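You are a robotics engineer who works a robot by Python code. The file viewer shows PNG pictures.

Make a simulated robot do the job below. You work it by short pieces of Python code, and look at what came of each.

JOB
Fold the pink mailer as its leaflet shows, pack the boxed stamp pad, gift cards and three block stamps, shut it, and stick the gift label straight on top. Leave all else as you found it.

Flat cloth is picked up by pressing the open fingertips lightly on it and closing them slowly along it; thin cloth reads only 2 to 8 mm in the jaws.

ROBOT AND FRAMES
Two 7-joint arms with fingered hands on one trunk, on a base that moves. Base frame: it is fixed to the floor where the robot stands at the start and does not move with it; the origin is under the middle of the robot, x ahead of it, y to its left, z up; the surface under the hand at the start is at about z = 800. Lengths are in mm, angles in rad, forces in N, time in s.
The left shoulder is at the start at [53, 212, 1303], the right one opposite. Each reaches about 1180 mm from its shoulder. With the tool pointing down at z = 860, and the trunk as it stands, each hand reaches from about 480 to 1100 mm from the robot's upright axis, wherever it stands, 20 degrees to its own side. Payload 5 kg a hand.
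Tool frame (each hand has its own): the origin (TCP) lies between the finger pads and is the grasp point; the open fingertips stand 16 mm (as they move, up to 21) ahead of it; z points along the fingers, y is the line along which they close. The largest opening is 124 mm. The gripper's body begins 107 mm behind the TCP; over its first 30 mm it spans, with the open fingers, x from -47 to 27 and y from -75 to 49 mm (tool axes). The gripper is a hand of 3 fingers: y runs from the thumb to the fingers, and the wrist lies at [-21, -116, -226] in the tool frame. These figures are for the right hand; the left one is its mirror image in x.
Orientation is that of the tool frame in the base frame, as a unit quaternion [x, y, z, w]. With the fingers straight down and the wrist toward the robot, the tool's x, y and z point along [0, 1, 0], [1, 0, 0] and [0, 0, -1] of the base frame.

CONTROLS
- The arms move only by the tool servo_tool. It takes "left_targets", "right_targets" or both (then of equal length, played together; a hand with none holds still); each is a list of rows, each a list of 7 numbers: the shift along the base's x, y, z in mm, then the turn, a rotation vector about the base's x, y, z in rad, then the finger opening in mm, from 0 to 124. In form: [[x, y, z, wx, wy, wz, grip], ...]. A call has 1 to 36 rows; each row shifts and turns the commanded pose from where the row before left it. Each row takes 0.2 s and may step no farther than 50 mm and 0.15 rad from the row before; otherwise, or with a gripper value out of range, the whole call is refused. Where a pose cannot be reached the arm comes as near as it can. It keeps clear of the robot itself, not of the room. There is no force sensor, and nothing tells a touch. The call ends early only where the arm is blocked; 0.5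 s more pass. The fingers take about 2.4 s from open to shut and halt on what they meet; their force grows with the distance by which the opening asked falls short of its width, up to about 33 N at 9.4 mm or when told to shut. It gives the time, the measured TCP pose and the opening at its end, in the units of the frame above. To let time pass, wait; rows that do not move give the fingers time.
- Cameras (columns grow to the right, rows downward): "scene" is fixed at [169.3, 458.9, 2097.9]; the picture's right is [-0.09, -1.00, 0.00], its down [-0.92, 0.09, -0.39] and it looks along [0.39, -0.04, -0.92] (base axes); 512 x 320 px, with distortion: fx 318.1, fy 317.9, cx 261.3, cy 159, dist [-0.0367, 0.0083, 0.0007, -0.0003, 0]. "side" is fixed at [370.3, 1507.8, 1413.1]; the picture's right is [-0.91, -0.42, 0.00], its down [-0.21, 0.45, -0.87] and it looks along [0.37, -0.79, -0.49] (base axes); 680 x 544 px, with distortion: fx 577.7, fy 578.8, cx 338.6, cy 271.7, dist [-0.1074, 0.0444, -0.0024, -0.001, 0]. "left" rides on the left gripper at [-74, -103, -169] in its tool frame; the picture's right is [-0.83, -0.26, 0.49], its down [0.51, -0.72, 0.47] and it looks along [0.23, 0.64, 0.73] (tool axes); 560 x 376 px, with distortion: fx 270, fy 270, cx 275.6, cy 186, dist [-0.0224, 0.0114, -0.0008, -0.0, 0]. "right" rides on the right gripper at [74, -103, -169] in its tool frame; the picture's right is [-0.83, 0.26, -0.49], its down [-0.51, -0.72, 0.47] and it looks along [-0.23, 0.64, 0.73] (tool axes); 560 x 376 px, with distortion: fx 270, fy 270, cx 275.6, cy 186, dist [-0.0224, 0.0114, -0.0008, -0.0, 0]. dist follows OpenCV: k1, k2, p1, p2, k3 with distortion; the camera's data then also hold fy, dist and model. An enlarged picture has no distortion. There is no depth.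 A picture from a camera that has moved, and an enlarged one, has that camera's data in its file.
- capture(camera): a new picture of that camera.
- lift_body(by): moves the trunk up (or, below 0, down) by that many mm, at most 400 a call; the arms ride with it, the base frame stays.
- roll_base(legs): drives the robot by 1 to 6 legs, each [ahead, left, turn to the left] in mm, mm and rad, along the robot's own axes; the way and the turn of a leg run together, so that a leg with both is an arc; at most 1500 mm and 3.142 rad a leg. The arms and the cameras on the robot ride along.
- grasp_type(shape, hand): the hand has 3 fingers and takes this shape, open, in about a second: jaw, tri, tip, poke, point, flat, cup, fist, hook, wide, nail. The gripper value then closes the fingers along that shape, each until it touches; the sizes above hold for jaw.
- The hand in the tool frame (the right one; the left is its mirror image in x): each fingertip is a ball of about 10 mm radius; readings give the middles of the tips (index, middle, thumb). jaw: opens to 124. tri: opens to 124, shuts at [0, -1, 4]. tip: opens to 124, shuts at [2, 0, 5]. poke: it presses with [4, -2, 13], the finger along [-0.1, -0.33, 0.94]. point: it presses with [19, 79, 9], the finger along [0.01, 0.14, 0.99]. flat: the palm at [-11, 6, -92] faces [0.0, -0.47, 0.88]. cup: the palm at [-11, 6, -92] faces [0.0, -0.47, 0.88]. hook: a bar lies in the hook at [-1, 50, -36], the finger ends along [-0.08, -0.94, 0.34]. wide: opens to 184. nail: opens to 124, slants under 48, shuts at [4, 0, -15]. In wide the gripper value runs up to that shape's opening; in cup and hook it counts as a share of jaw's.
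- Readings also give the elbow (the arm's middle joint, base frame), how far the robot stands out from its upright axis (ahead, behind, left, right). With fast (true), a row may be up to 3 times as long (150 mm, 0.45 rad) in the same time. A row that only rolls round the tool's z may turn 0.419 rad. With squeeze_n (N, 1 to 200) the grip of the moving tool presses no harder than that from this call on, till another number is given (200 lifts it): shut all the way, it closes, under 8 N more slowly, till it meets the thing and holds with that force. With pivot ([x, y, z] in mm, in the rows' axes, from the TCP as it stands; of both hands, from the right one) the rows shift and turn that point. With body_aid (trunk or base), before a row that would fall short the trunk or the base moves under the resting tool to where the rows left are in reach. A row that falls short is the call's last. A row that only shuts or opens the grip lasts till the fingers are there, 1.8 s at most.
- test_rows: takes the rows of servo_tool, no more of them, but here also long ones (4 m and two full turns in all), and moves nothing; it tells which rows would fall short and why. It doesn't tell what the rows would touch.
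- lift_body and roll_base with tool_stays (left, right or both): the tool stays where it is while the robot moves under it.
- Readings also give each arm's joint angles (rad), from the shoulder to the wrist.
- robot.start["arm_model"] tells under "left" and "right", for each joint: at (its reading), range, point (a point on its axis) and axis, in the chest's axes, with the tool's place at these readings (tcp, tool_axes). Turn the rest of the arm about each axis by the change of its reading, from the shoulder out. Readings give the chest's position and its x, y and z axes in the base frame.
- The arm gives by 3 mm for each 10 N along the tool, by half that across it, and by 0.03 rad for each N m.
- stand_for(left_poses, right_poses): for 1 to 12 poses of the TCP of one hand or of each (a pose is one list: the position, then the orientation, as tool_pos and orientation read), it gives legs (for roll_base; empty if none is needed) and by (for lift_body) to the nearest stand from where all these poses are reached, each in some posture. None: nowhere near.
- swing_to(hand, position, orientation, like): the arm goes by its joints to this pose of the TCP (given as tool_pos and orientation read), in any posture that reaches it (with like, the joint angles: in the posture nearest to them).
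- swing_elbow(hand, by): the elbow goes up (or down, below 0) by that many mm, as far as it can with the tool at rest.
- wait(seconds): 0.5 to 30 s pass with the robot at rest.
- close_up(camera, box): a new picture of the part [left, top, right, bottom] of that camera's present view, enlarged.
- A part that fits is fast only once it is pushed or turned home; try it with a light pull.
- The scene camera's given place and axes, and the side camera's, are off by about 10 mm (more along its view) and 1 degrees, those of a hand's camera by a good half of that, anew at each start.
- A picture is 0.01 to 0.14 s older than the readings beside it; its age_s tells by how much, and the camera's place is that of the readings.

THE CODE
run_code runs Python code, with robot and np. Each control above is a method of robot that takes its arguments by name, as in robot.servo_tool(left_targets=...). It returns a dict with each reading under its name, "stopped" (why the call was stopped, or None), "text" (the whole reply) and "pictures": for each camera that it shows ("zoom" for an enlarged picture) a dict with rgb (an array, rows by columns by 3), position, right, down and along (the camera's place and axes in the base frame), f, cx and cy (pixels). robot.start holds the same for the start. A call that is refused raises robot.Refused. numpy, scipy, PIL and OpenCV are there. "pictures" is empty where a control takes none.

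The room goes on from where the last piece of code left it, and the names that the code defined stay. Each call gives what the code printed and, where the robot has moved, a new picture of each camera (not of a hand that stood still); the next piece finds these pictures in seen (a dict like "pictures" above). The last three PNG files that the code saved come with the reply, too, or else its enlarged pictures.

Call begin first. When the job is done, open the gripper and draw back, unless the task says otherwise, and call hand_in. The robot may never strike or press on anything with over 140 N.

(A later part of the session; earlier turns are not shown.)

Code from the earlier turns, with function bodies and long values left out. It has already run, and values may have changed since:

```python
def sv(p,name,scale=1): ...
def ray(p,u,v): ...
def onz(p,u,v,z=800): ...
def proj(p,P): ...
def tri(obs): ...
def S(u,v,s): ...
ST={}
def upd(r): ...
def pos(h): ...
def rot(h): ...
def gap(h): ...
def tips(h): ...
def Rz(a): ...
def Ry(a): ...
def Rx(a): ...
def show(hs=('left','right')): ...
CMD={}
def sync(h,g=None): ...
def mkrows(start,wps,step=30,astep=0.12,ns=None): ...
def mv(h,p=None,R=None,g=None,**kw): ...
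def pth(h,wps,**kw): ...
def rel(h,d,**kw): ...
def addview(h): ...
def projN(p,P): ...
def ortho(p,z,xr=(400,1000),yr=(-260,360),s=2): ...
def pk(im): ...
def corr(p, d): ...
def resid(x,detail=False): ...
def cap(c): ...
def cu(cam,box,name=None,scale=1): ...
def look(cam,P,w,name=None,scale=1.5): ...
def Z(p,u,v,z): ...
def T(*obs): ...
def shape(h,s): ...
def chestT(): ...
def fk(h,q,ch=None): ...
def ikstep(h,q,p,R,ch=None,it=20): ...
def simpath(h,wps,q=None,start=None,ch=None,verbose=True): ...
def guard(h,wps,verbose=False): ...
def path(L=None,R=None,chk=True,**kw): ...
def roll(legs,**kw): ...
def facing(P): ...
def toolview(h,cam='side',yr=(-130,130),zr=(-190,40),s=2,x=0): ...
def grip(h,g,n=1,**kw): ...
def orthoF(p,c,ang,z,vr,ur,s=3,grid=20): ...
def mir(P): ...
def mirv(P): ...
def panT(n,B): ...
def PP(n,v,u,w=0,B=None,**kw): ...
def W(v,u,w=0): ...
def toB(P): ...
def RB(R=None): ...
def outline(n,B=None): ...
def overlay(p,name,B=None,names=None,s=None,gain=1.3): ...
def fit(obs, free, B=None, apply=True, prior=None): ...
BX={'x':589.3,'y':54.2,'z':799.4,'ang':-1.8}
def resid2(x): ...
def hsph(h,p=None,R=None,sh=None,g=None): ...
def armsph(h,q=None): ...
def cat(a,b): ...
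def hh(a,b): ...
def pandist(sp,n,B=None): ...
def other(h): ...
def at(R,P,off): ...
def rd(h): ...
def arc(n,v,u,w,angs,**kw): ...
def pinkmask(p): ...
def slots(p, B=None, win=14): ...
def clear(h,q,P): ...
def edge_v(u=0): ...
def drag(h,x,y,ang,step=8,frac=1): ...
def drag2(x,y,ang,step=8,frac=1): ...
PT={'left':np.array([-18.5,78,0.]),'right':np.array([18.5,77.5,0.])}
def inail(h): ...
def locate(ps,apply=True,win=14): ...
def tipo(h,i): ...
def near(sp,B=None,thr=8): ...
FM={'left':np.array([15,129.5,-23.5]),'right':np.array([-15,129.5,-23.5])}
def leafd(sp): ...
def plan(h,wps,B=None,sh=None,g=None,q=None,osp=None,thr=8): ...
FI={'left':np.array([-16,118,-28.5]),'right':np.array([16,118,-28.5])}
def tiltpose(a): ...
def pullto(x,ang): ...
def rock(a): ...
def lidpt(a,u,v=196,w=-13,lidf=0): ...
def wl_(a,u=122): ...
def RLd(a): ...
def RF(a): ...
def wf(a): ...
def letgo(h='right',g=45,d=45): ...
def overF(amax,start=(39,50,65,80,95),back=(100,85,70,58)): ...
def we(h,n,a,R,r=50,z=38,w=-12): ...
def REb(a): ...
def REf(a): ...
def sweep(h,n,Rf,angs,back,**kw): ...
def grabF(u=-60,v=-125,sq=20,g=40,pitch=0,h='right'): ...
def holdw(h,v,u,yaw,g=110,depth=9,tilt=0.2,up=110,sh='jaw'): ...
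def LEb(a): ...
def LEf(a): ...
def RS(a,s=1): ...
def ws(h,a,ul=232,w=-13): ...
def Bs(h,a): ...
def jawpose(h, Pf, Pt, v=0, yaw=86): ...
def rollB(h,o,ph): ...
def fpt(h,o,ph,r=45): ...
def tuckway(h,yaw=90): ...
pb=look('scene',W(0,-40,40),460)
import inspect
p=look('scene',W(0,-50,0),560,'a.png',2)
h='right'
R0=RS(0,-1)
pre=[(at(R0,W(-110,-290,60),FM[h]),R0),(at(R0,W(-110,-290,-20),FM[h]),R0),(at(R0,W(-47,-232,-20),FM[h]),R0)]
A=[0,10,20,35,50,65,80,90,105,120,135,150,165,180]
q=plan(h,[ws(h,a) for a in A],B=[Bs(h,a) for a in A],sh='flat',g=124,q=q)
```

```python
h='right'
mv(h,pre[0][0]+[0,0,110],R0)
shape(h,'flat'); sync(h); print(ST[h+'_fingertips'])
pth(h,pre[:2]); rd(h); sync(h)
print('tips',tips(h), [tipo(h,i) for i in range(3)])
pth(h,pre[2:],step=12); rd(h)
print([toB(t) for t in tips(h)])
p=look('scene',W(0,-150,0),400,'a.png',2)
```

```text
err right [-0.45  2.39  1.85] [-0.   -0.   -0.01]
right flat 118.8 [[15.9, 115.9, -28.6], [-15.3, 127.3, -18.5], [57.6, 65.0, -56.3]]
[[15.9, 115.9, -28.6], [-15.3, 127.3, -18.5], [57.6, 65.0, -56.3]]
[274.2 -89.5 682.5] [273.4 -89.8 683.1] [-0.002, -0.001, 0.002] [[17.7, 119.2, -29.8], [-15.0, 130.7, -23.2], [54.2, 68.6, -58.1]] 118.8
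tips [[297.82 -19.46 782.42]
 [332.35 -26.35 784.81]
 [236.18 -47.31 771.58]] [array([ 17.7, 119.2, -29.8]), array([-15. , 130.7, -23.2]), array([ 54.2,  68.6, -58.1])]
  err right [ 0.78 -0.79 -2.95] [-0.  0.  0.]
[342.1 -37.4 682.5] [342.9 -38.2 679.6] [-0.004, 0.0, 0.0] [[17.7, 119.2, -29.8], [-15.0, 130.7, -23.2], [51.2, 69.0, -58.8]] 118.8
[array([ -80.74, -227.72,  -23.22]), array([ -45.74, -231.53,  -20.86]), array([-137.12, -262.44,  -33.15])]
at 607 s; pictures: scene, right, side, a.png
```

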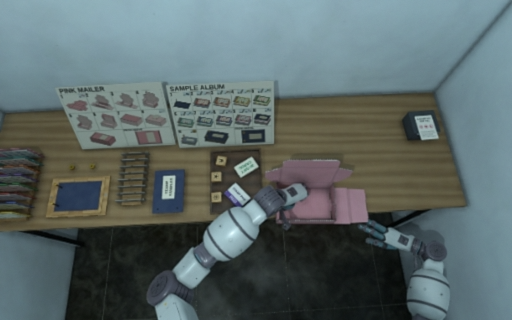

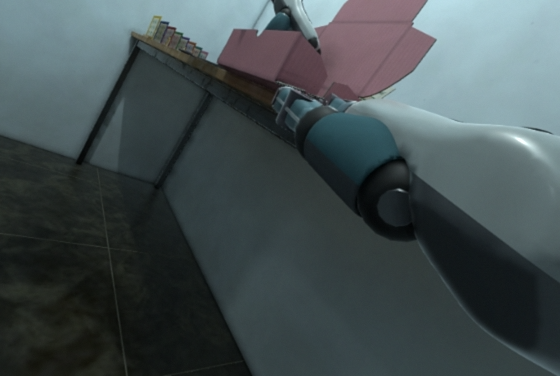

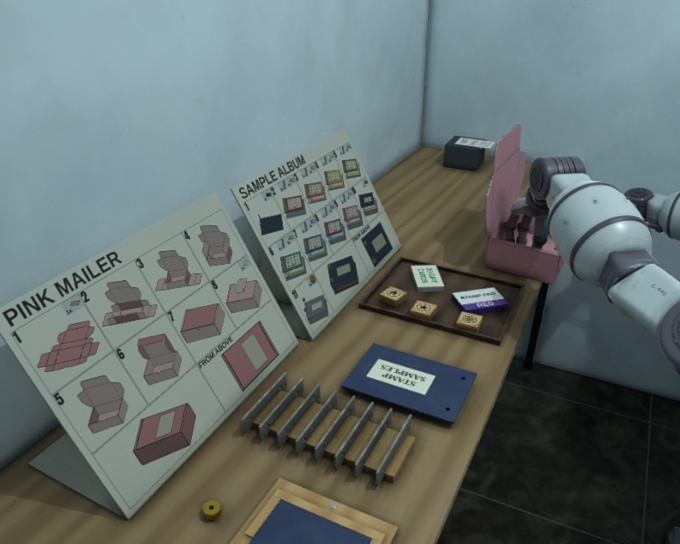

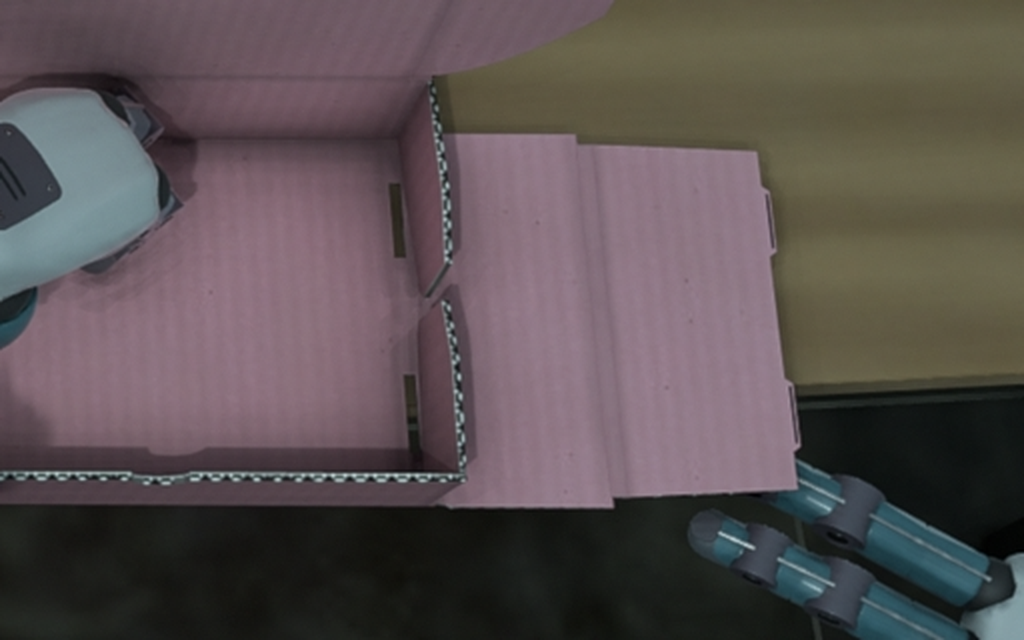

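```python
h='right'
FM['right']=np.array([-15,129.5,-22.7])
pth(h,[ws(h,a) for a in (0,10,20,35,50)],step=7); rd(h)
look('scene',W(0,-120,30),400,'a.png',1.5)
pth(h,[ws(h,a) for a in (65,80,90)],step=7); rd(h)
p=look('scene',W(0,-120,30),400,'b.png',1.5); overlay(p,'b.png',B=Bs(h,90),s=1.5)
```

```text
err right [ 1.71 -0.29 -2.  ] [-0.    0.01  0.  ]
[396.8 -38.3 798.1] [398.5 -38.6 796.1] [-0.0, 0.005, 0.002] [[17.7, 118.7, -29.7], [-14.3, 130.7, -28.1], [51.2, 69.0, -58.8]] 118.8
  err right [ 2.72 -0.71 -1.78] [ 0.  0. -0.]
[417.6  16.8 852.4] [420.3  16.1 850.6] [0.004, 0.002, -0.004] [[17.7, 118.7, -29.7], [-14.8, 130.7, -23.6], [51.2, 69.0, -58.8]] 118.8
at 615 s; pictures: scene, right, side, a.png, b.png
```

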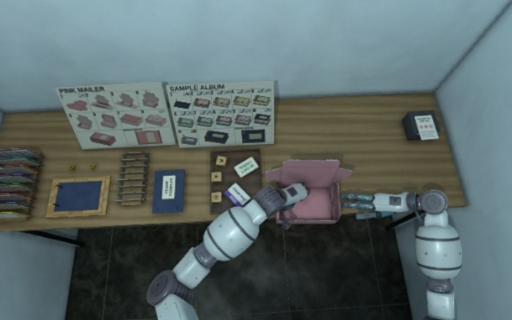

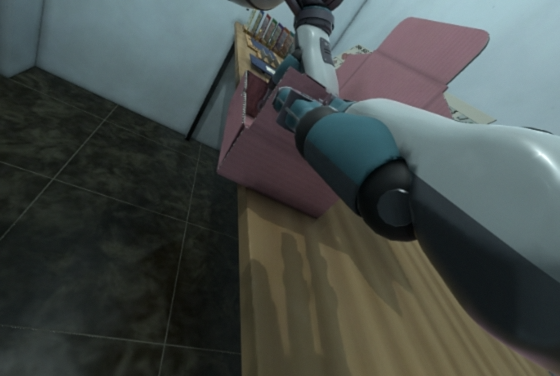

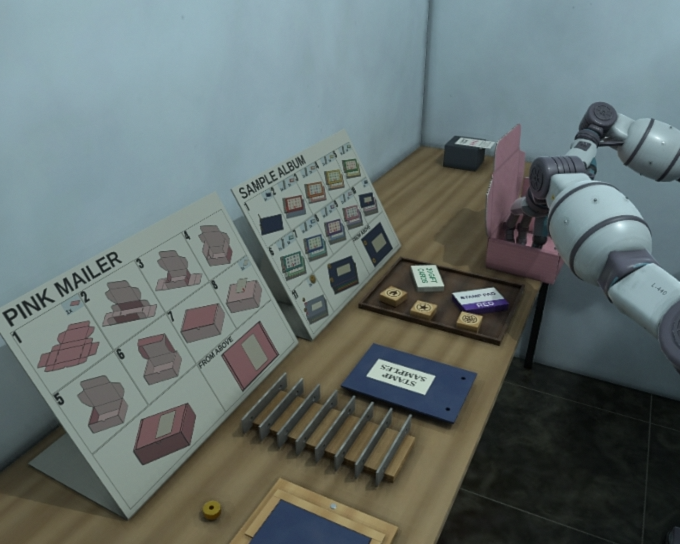

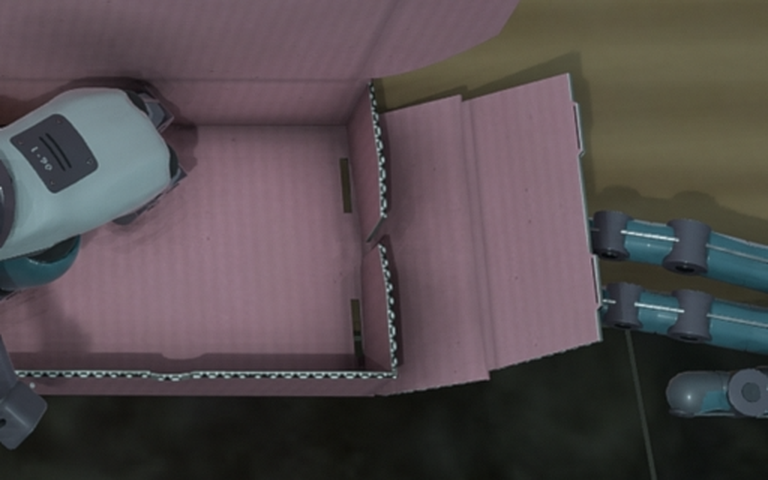

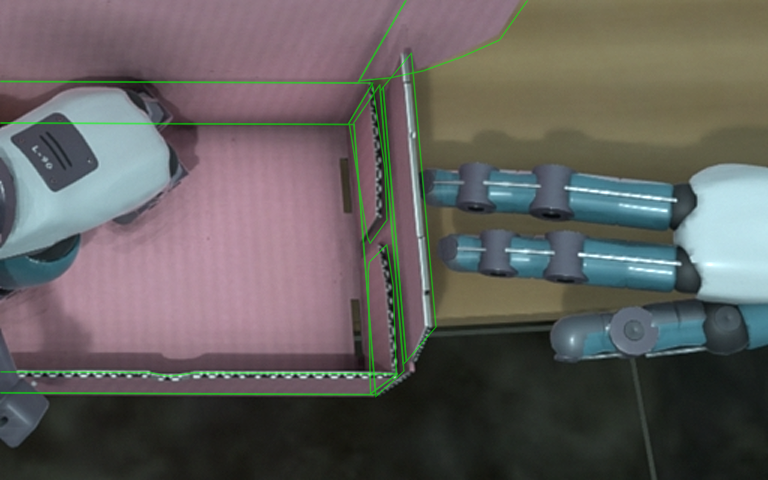

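```python
h='right'
pth(h,[ws(h,a) for a in (105,120,135,150,165,180)],step=6); rd(h)
p=look('scene',W(0,-120,30),400,'a.png',1.5); overlay(p,'a.png',B=Bs(h,180),s=1.5)
pth(h,[ws(h,a) for a in (160,140,120,100,80,60)],step=8)
P,R=ws(h,60); mv(h,P+RB(Rz(0)).apply([0,-45,20]),R); rd(h)
p=look('scene',W(0,-120,30),400,'b.png',2); overlay(p,'c.png',B=rollB(h,60,43),s=2)
```

```text
err right [ 1.54 -1.78 -1.25] [ 0.01  0.   -0.01]
[419.5  62.9 854. ] [421.   61.1 852.8] [0.006, 0.001, -0.006] [[17.7, 118.7, -29.7], [-13.9, 131.9, -24.7], [51.2, 69.0, -58.8]] 118.8
  err right [ 1.39 -3.39 -2.43] [-0.    0.01 -0.  ]
  err right [ 1.55 -1.97 -1.33] [-0.    0.01  0.  ]
[411.  -74.8 836. ] [412.5 -76.8 834.7] [-0.0, 0.007, 0.0] [[17.7, 118.7, -29.7], [-15.5, 130.4, -24.4], [51.2, 69.0, -58.8]] 118.8
at 623 s; pictures: scene, right, side, a.png, b.png, c.png
```

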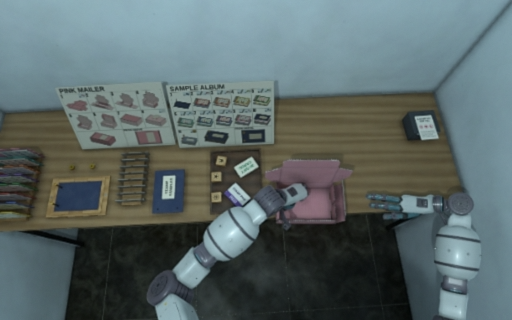

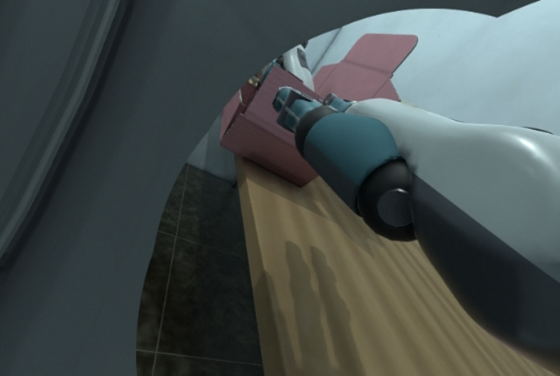

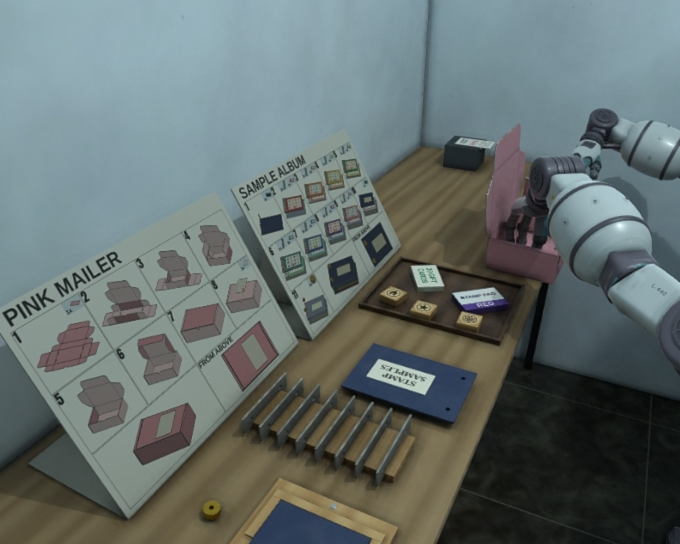

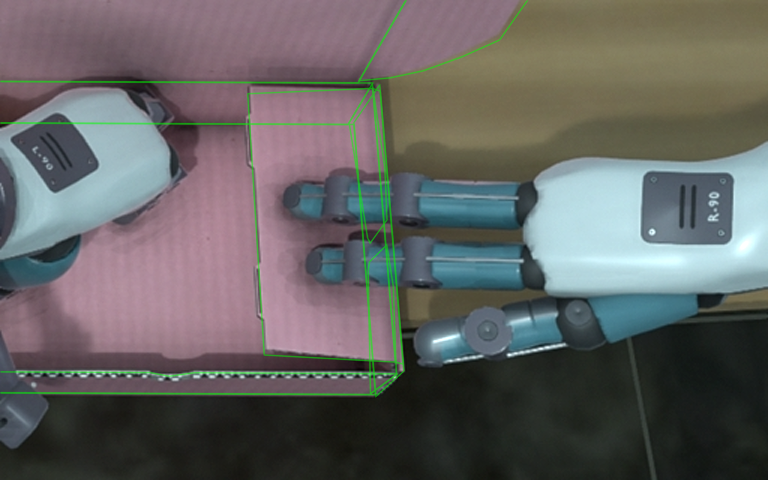

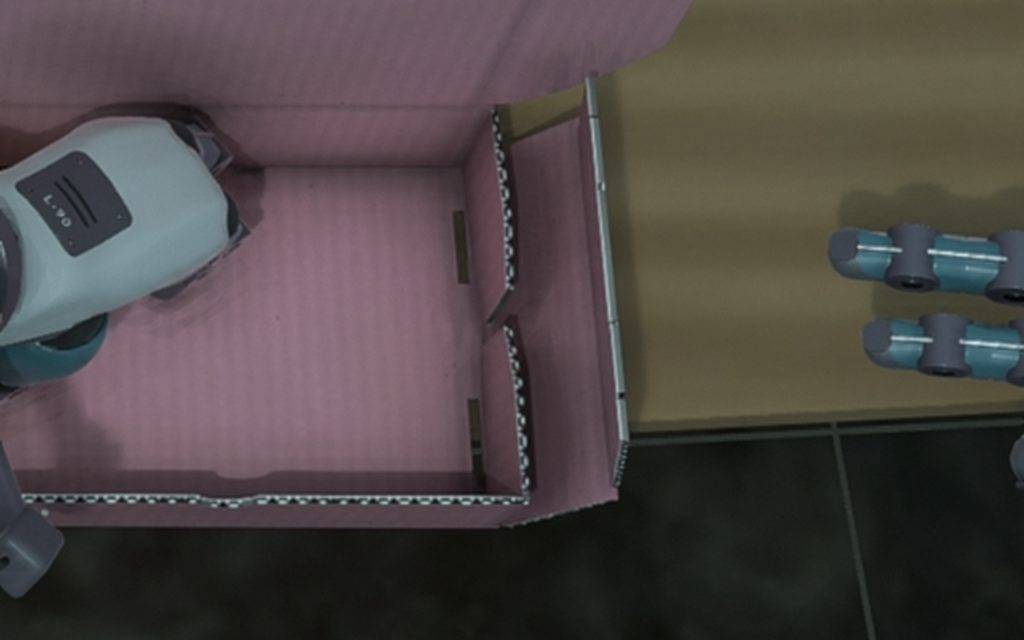

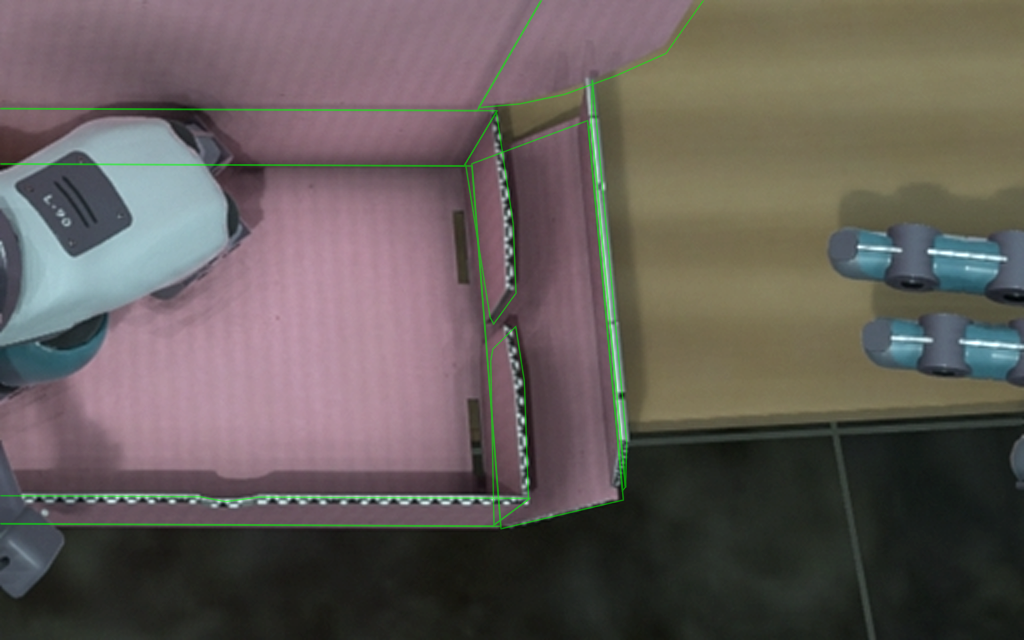

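```python
h='right'
w,Bl=tuckway(h)
for a in w: print(np.round(a[0]),np.round(a[1].apply([0,0,1]),2),round(a[2],1))
P0=w[0][0]+RB(Rz(0)).apply([0,-25,30])
q=plan(h,[(CMD[h][0]+[0,0,90],CMD[h][1],62),(P0,w[0][1],62)],B=rollB(h,60,43),sh='jaw',thr=15)
q=plan(h,w,B=Bl,sh='jaw',q=q)
```

```text
[449.  39. 886.] [ 0.05  0.56 -0.83] 62.0
[451.  65. 896.] [ 0.05  0.56 -0.83] 62.0
[454. 101. 899.] [ 0.05  0.56 -0.83] 62.0
[457. 133. 891.] [ 0.05  0.56 -0.83] 62.0
[458. 146. 878.] [ 0.05  0.56 -0.83] 62.0
[459. 153. 867.] [ 0.05  0.55 -0.83] 57.7
[459. 155. 859.] [ 0.03  0.33 -0.94] 50.0
[459. 155. 853.] [ 0.02  0.18 -0.98] 44.4
[459. 153. 845.] [ 0.01  0.09 -1.  ] 37.8
[459. 150. 840.] [ 0.    0.04 -1.  ] 31.1
[458. 146. 835.] [ 0.    0.01 -1.  ] 23.3
[458. 143. 832.] [-0.   -0.02 -1.  ] 16.7
[458. 140. 830.] [-0.   -0.05 -1.  ] 11.3
0 [411. -75. 926.] q [ 1.7  1.8 -1.7 -1.2]     {}
1 [447.  14. 916.] q [ 1.6  1.8 -1.7 -1.3]     {}
0 [449.  39. 886.] q [ 1.6  1.8 -1.7 -1.3]     {}
1 [451.  65. 896.] q [ 1.6  1.7 -1.7 -1.3]     {'iR': (-2.6, 'mid1')}
2 [454. 101. 899.] q [ 1.7  1.7 -1.6 -1.2]     {'iR': (0.4, 'mid2')}
3 [457. 133. 891.] q [ 1.7  1.7 -1.6 -1.2]     {'iR': (0.2, 'mid2')}
4 [458. 146. 878.] q [ 1.7  1.7 -1.6 -1.2]    hh (50, 'mid1', 'index0') {'iR': (0.0, 'mid2')}
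5 [459. 153. 867.] q [ 1.7  1.6 -1.6 -1.2]    hh (44, 'mid1', 'index0') {'eFR': (3.3, 'thumb2'), 'eBR': (2.7, 'thumb2'), 'oR': (2.5, 'thumb2'), 'iR': (-0.1, 'mid2')}
6 [459. 155. 859.] q [ 1.7  1.5 -1.6 -1.1]    hh (36, 'mid0', 'index0') {'eFR': (2.4, 'thumb2'), 'eBR': (1.9, 'thumb2'), 'oR': (1.4, 'thumb2'), 'iR': (-0.2, 'mid2')}
7 [459. 155. 853.] q [ 1.8  1.3 -1.6 -1. ]    hh (29, 'mid0', 'index0') {'eFR': (1.8, 'thumb2'), 'eBR': (1.3, 'thumb2'), 'oR': (0.7, 'thumb2'), 'iR': (-0.3, 'mid2')}
8 [459. 153. 845.] q [ 1.8  1.3 -1.6 -1. ]    hh (29, 'mid0', 'index0') {'eFR': (1.1, 'thumb2'), 'eBR': (0.7, 'thumb2'), 'oR': (0.1, 'thumb2'), 'iR': (-0.7, 'mid2')}
9 [459. 150. 840.] q [ 1.8  1.2 -1.6 -1. ]    hh (32, 'mid0', 'index0') {'eFR': (0.6, 'thumb2'), 'eBR': (0.2, 'thumb2'), 'oR': (-0.4, 'thumb2'), 'iR': (-1.1, 'mid2')}
10 [458. 146. 835.] q [ 1.8  1.2 -1.6 -1. ]    hh (37, 'mid0', 'index0') {'eFR': (0.1, 'thumb2'), 'eBR': (-0.3, 'thumb2'), 'oR': (-0.9, 'thumb2'), 'iR': (-1.6, 'mid2')}
11 [458. 143. 832.] q [ 1.8  1.2 -1.6 -1. ]    hh (42, 'mid0', 'index0') {'eFR': (-0.3, 'thumb2'), 'eBR': (-0.7, 'thumb2'), 'oR': (-1.3, 'thumb2'), 'iR': (-2.1, 'mid2')}
12 [458. 140. 830.] q [ 1.8  1.2 -1.6 -1. ]    hh (45, 'mid0', 'index0') {'eFR': (-0.6, 'thumb2'), 'eBR': (-1.0, 'thumb2'), 'oR': (-1.7, 'thumb2'), 'rR': (7.7, 'thumb1'), 'iR': (-2.5, 'mid2')}
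at 623 s; pictures: none, as the robot has not moved
```

```python
h='right'
rel(h,[0,0,90]); shape(h,'jaw'); grip(h,62); mv(h,P0,w[0][1],62); sync(h,62); rd(h)
pth(h,w[:1],step=10); rd(h)
pth(h,w[1:6],step=6,squeeze_n=20); rd(h)
p=look('scene',W(0,-100,30),360,'a.png',2); overlay(p,'a.png',B=Bl[5],s=2)
print([toB(t) for t in tips(h)])
```

```text
right jaw 120.4 [[9.4, 73.0, 2.8], [-15.5, 74.8, 4.7], [11.3, -63.9, 5.1]]
  err right [ 1.36 -0.76 -2.21] [-0.01  0.01 -0.  ]
[447.9  13.7 913.7] [447.9  13.7 913.7] [0.0, 0.0, 0.0] [[8.5, 40.4, 5.3], [-16.0, 40.7, 4.4], [0.1, -41.5, 4.2]] 61.3
[448.8  39.4 885.9] [448.7  39.1 885.7] [0.004, -0.001, -0.002] [[8.5, 40.4, 5.3], [-16.0, 40.7, 4.4], [0.1, -41.5, 4.2]] 61.3
[459.1 153.2 866.8] [459.8 153.3 868.2] [0.008, -0.004, -0.003] [[8.0, 38.0, 5.8], [-15.0, 37.9, 5.4], [0.1, -38.6, 3.8]] 56.6
[array([ -7.75, -64.09,  82.62]), array([ 15.25, -64.46,  82.97]), array([   0.09, -128.73,   41.46])]
at 635 s; pictures: scene, right, side, a.png
```

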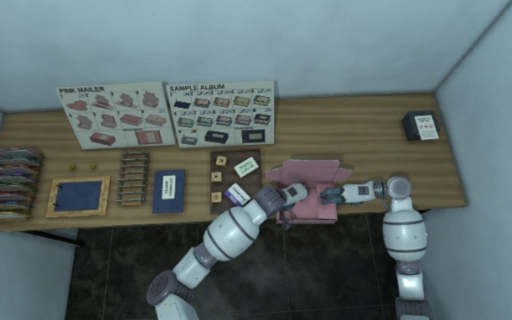

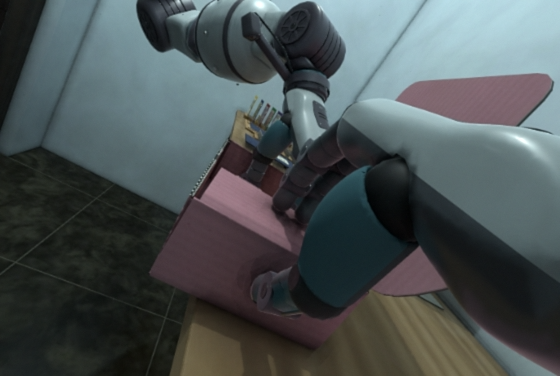

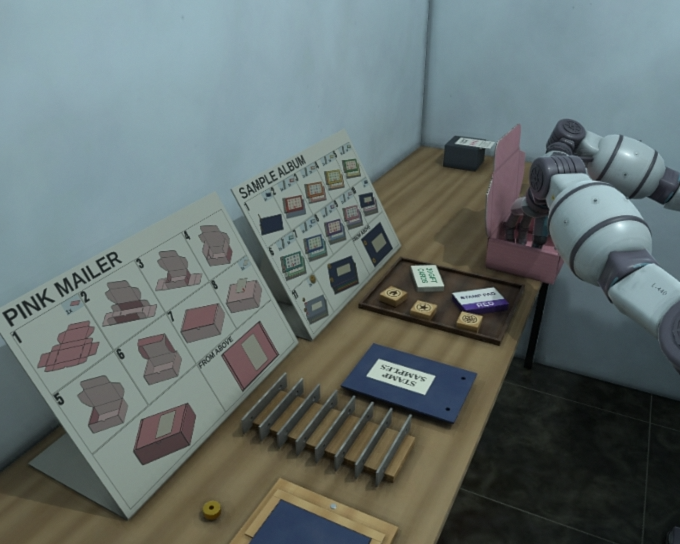

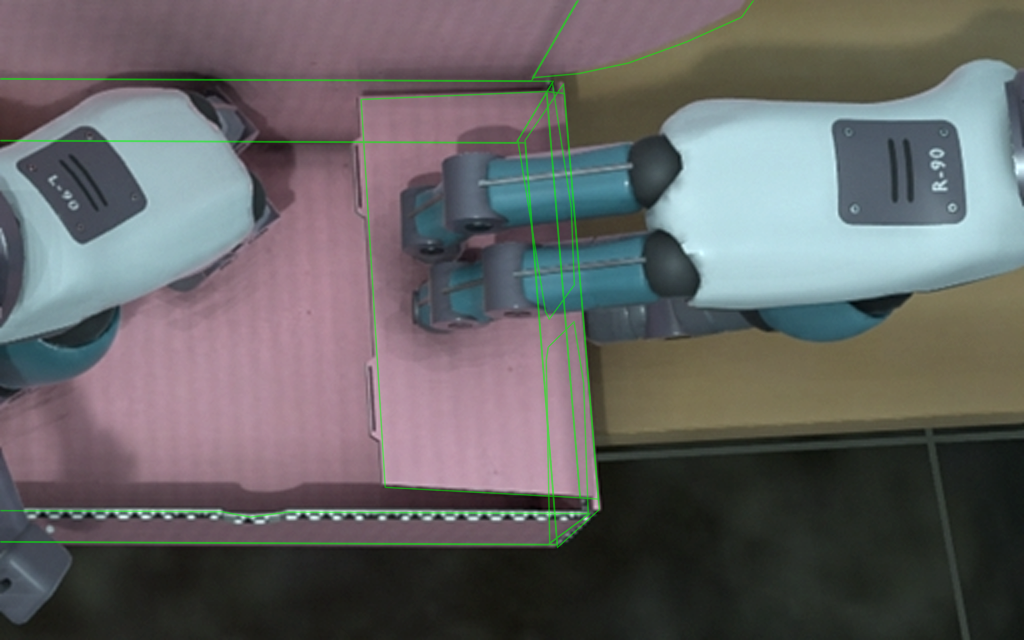

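```python
h='right'
pth(h,w[6:],step=6,squeeze_n=20); rd(h)
print([toB(t) for t in tips(h)],gap(h))
p=look('scene',W(0,-100,30),300,'a.png',2)
p2=look('left',W(0,-100,20),260,'b.png',2)
```

```text
err right [0.58 1.34 2.86] [ 0.01 -0.01  0.01]
[457.9 140.3 830.4] [458.5 141.6 833.3] [0.011, -0.007, 0.006] [[8.5, 26.0, 3.9], [-15.5, 25.8, 3.8], [0.7, -19.6, 2.9]] 32.0
[array([ -8.68, -84.84,  26.37]), array([ 15.32, -84.89,  26.61]), array([  -0.6 , -130.32,   29.14])] 32.0
at 639 s; pictures: scene, right, side, a.png, b.png
```

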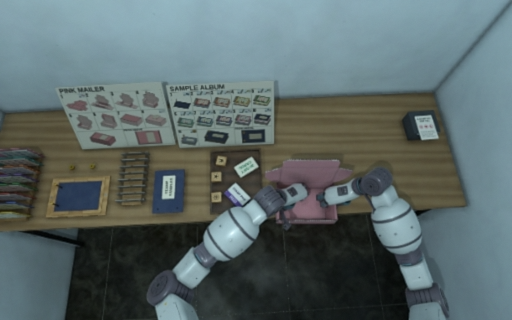

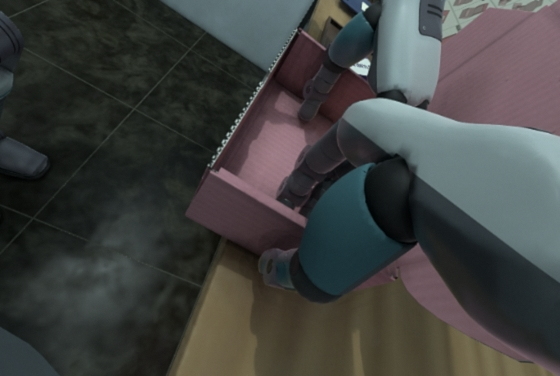

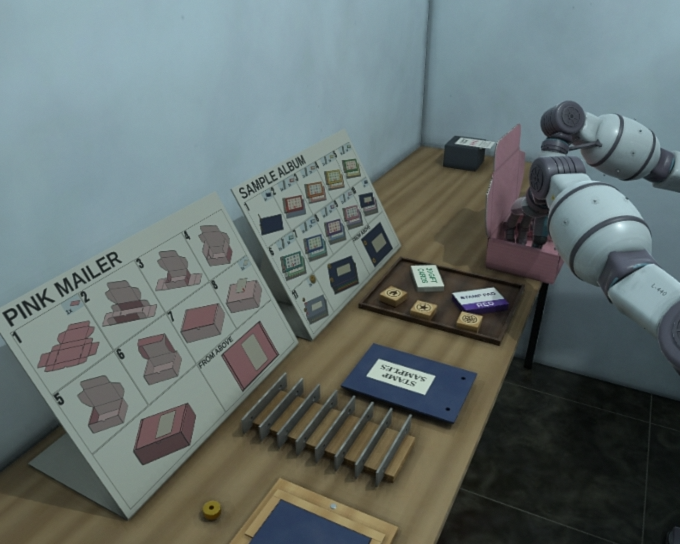

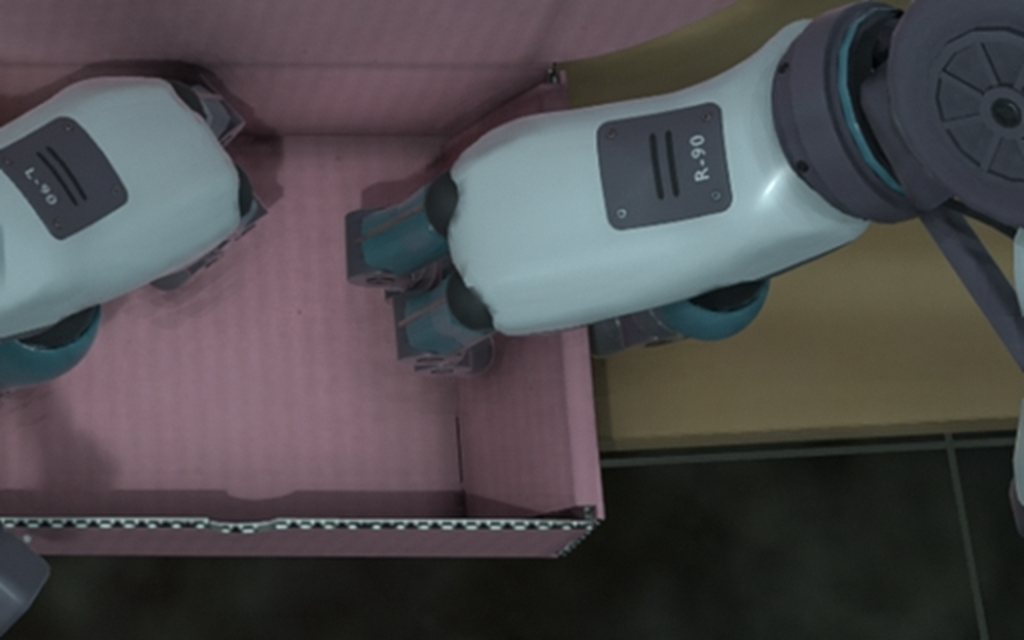

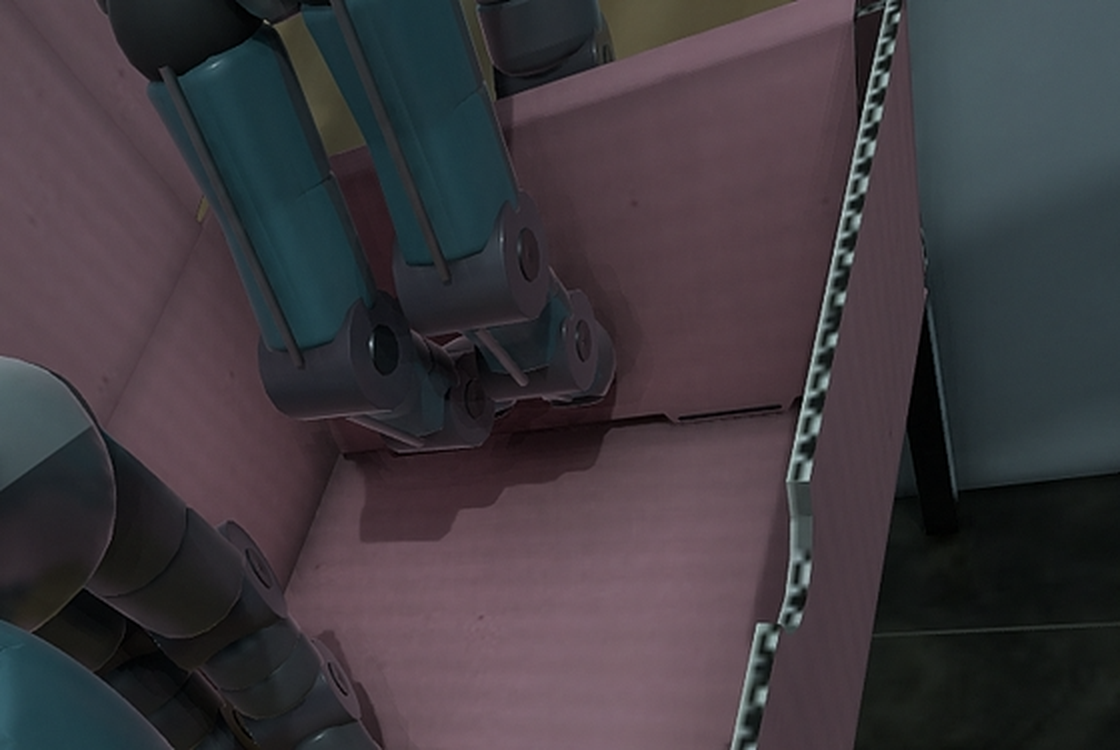

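```python
h='right'
P,R,g=jawpose(h,(88,16),(129,17)); print(P,g)
grip(h,34,squeeze_n=20)
mv(h,P+[0,0,-1.5],R,34,step=4); rd(h); print([toB(t) for t in tips(h)])
print(grip(h,0,2,squeeze_n=200)); rd(h); print([toB(t) for t in tips(h)])
p2=look('left',W(0,-100,20),260,'b.png',2)
```

```text
[456.96 144.88 823.53] 20.812193308819754
[457.  144.9 822. ] [457.  144.9 824.3] [0.005, -0.004, 0.008] [[7.5, 26.6, 5.2], [-16.4, 26.4, 3.3], [0.1, -28.5, 3.6]] 33.9
[array([ -7.67, -80.66,  16.13]), array([ 16.17, -82.27,  18.1 ]), array([  -3.69, -136.02,   19.72])]
16.8
[457.  144.9 822. ] [457.6 140.9 820.5] [0.002, 0.001, 0.004] [[8.0, 14.9, 3.2], [-14.5, 17.4, 1.8], [-0.2, -7.4, 1.7]] 16.8
[array([ -7.89, -96.15,  14.71]), array([ 14.73, -95.08,  15.99]), array([  -1.17, -118.86,   17.1 ])]
at 645 s; pictures: scene, right, side, b.png
```

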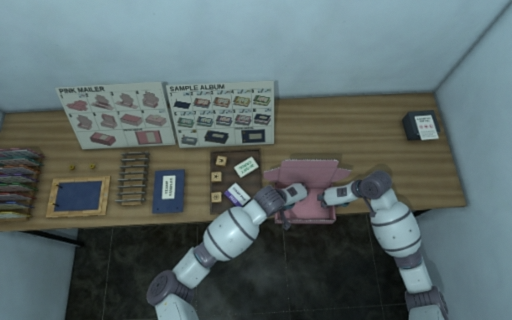

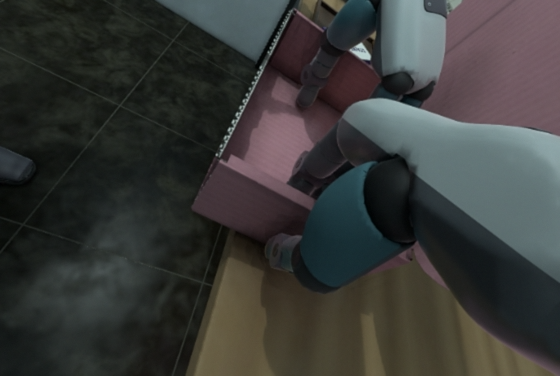

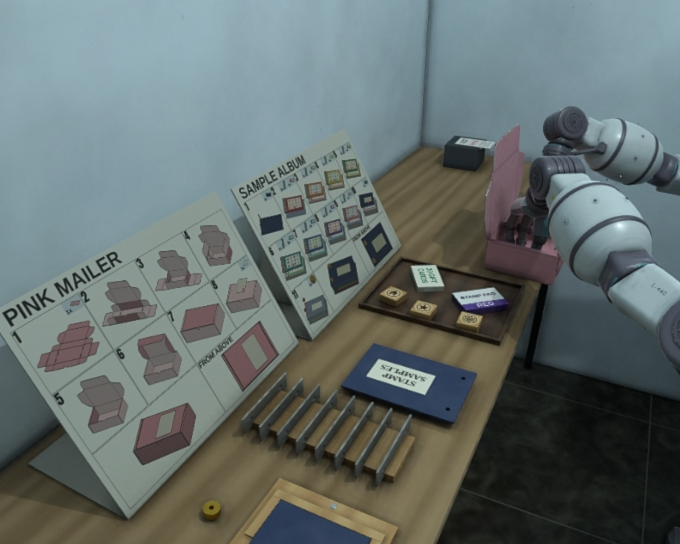

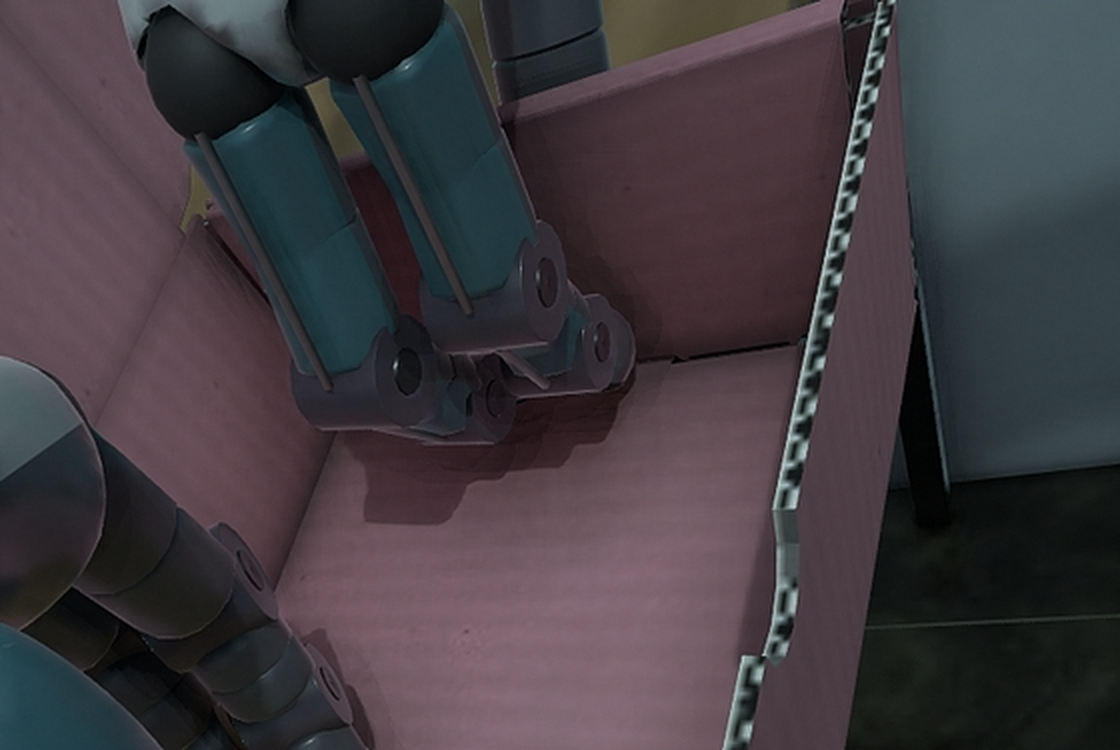

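```python
h='right'
print(grip(h,24)); print(grip(h,34)); print(grip(h,45))
rel(h,[0,0,110],step=12); rd(h)
p=look('scene',W(0,-60,30),360,'a.png',2)
p2=look('left',W(0,-100,20),220,'b.png',2)
```

```text
21.2
35.6
45.3
[457.  144.9 932. ] [457.  144.2 932.1] [0.002, -0.001, 0.004] [[7.7, 32.0, 3.8], [-16.4, 32.6, 5.4], [-0.3, -33.6, 2.9]] 45.4
at 650 s; pictures: scene, right, side, a.png, b.png
```

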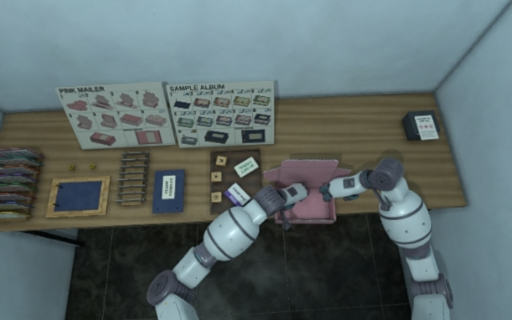

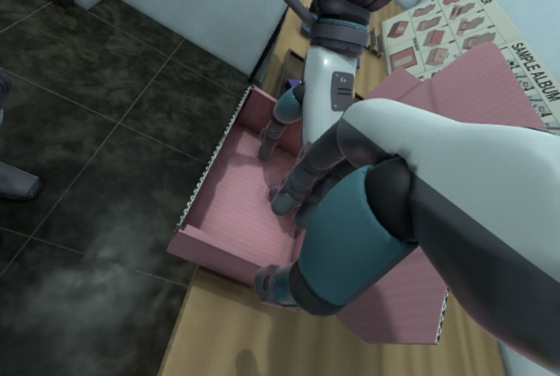

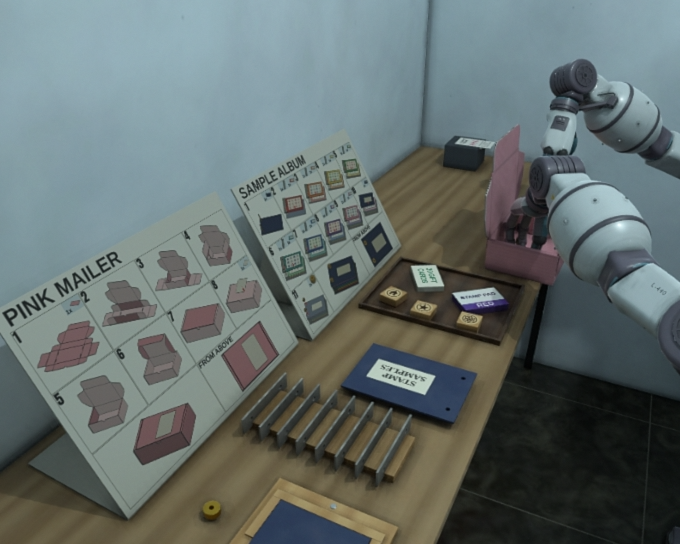

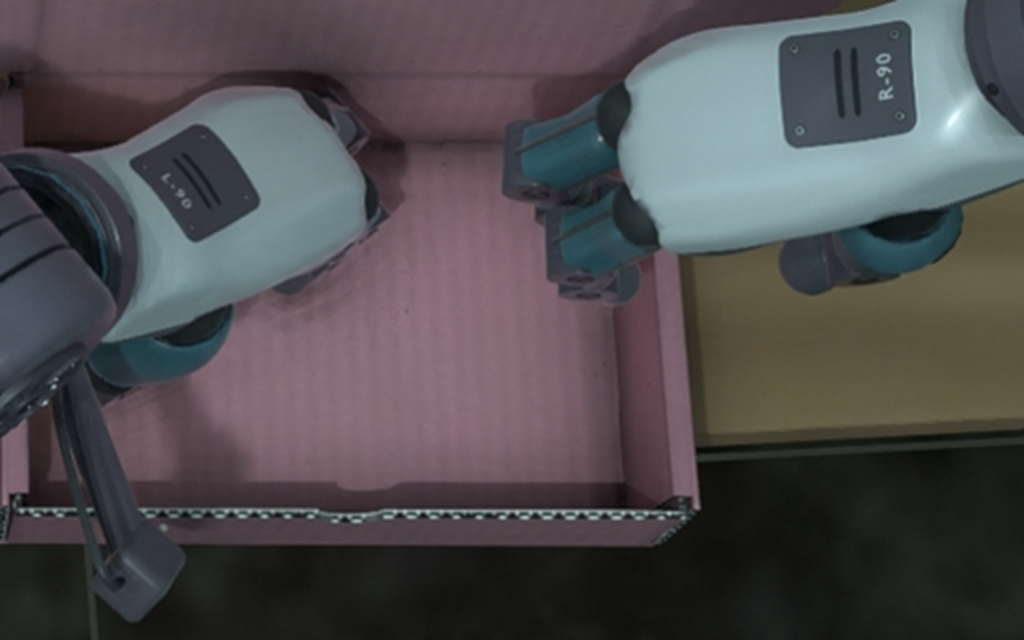

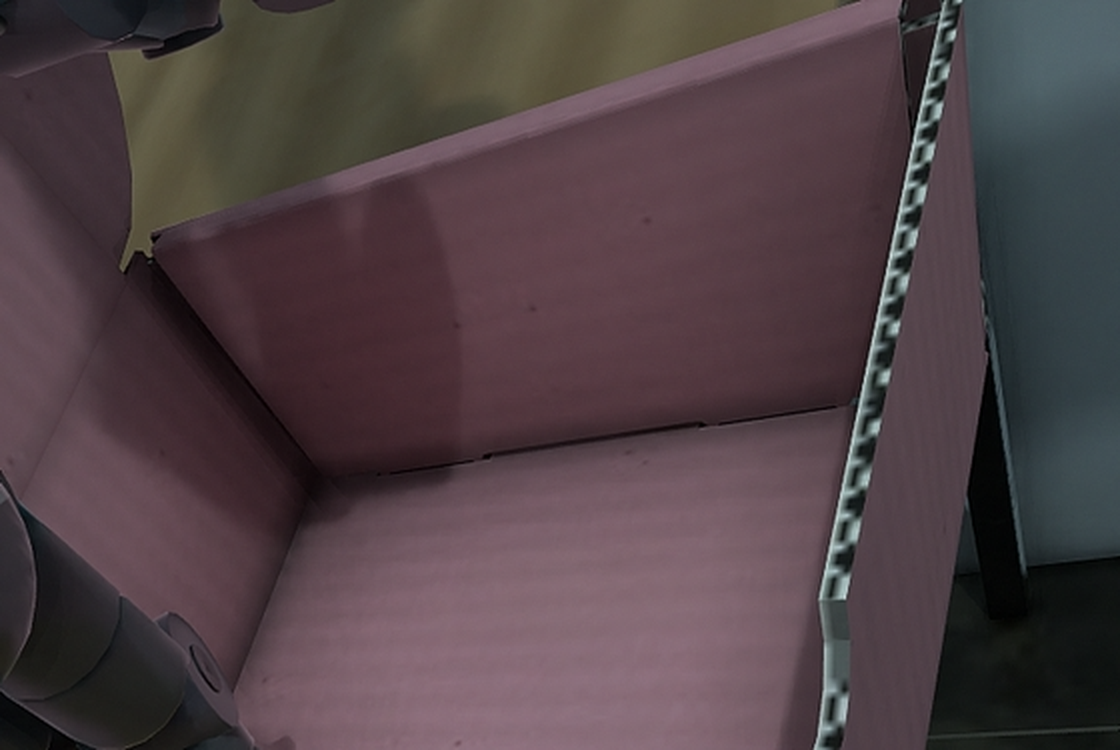

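```python
BX.update(oR=90,rR=90,iR=90,eBR=90,eFR=90)
rel('left',[0,0,20],step=5); rel('left',[0,0,90]); sync('left')
mv('left',[400,400,980])
rel('right',[-20,-70,20]); sync('right')
pb=look('scene',W(20,0,60),460,'a.png',2); overlay(pb,'b.png',s=2)
show()
```

```text
left p [399.9 398.9 980. ] y [ 0.55 -0.84  0.  ] z [ 0.  0. -1.] gap 50.7 jaw elb [ 153.5  863.2 1034. ] q [ 1.04  0.74 -0.77  2.24  1.03 -1.37  0.13]
right p [436.8  74.  951.7] y [ 0.16  0.99 -0.04] z [-0.01 -0.04 -1.  ] gap 45.4 jaw elb [  73.4 -176.7  979.6] q [ 0.76  0.72 -0.19  1.94  1.38 -1.7  -0.81]
t 655.7 out [656.0, 260.0, 610.0, 615.0] base [-155.8, 343.2, 0.0] chest [-120.9, 345.4, 1310.9]
at 656 s; pictures: scene, right, left, side, a.png, b.png
```

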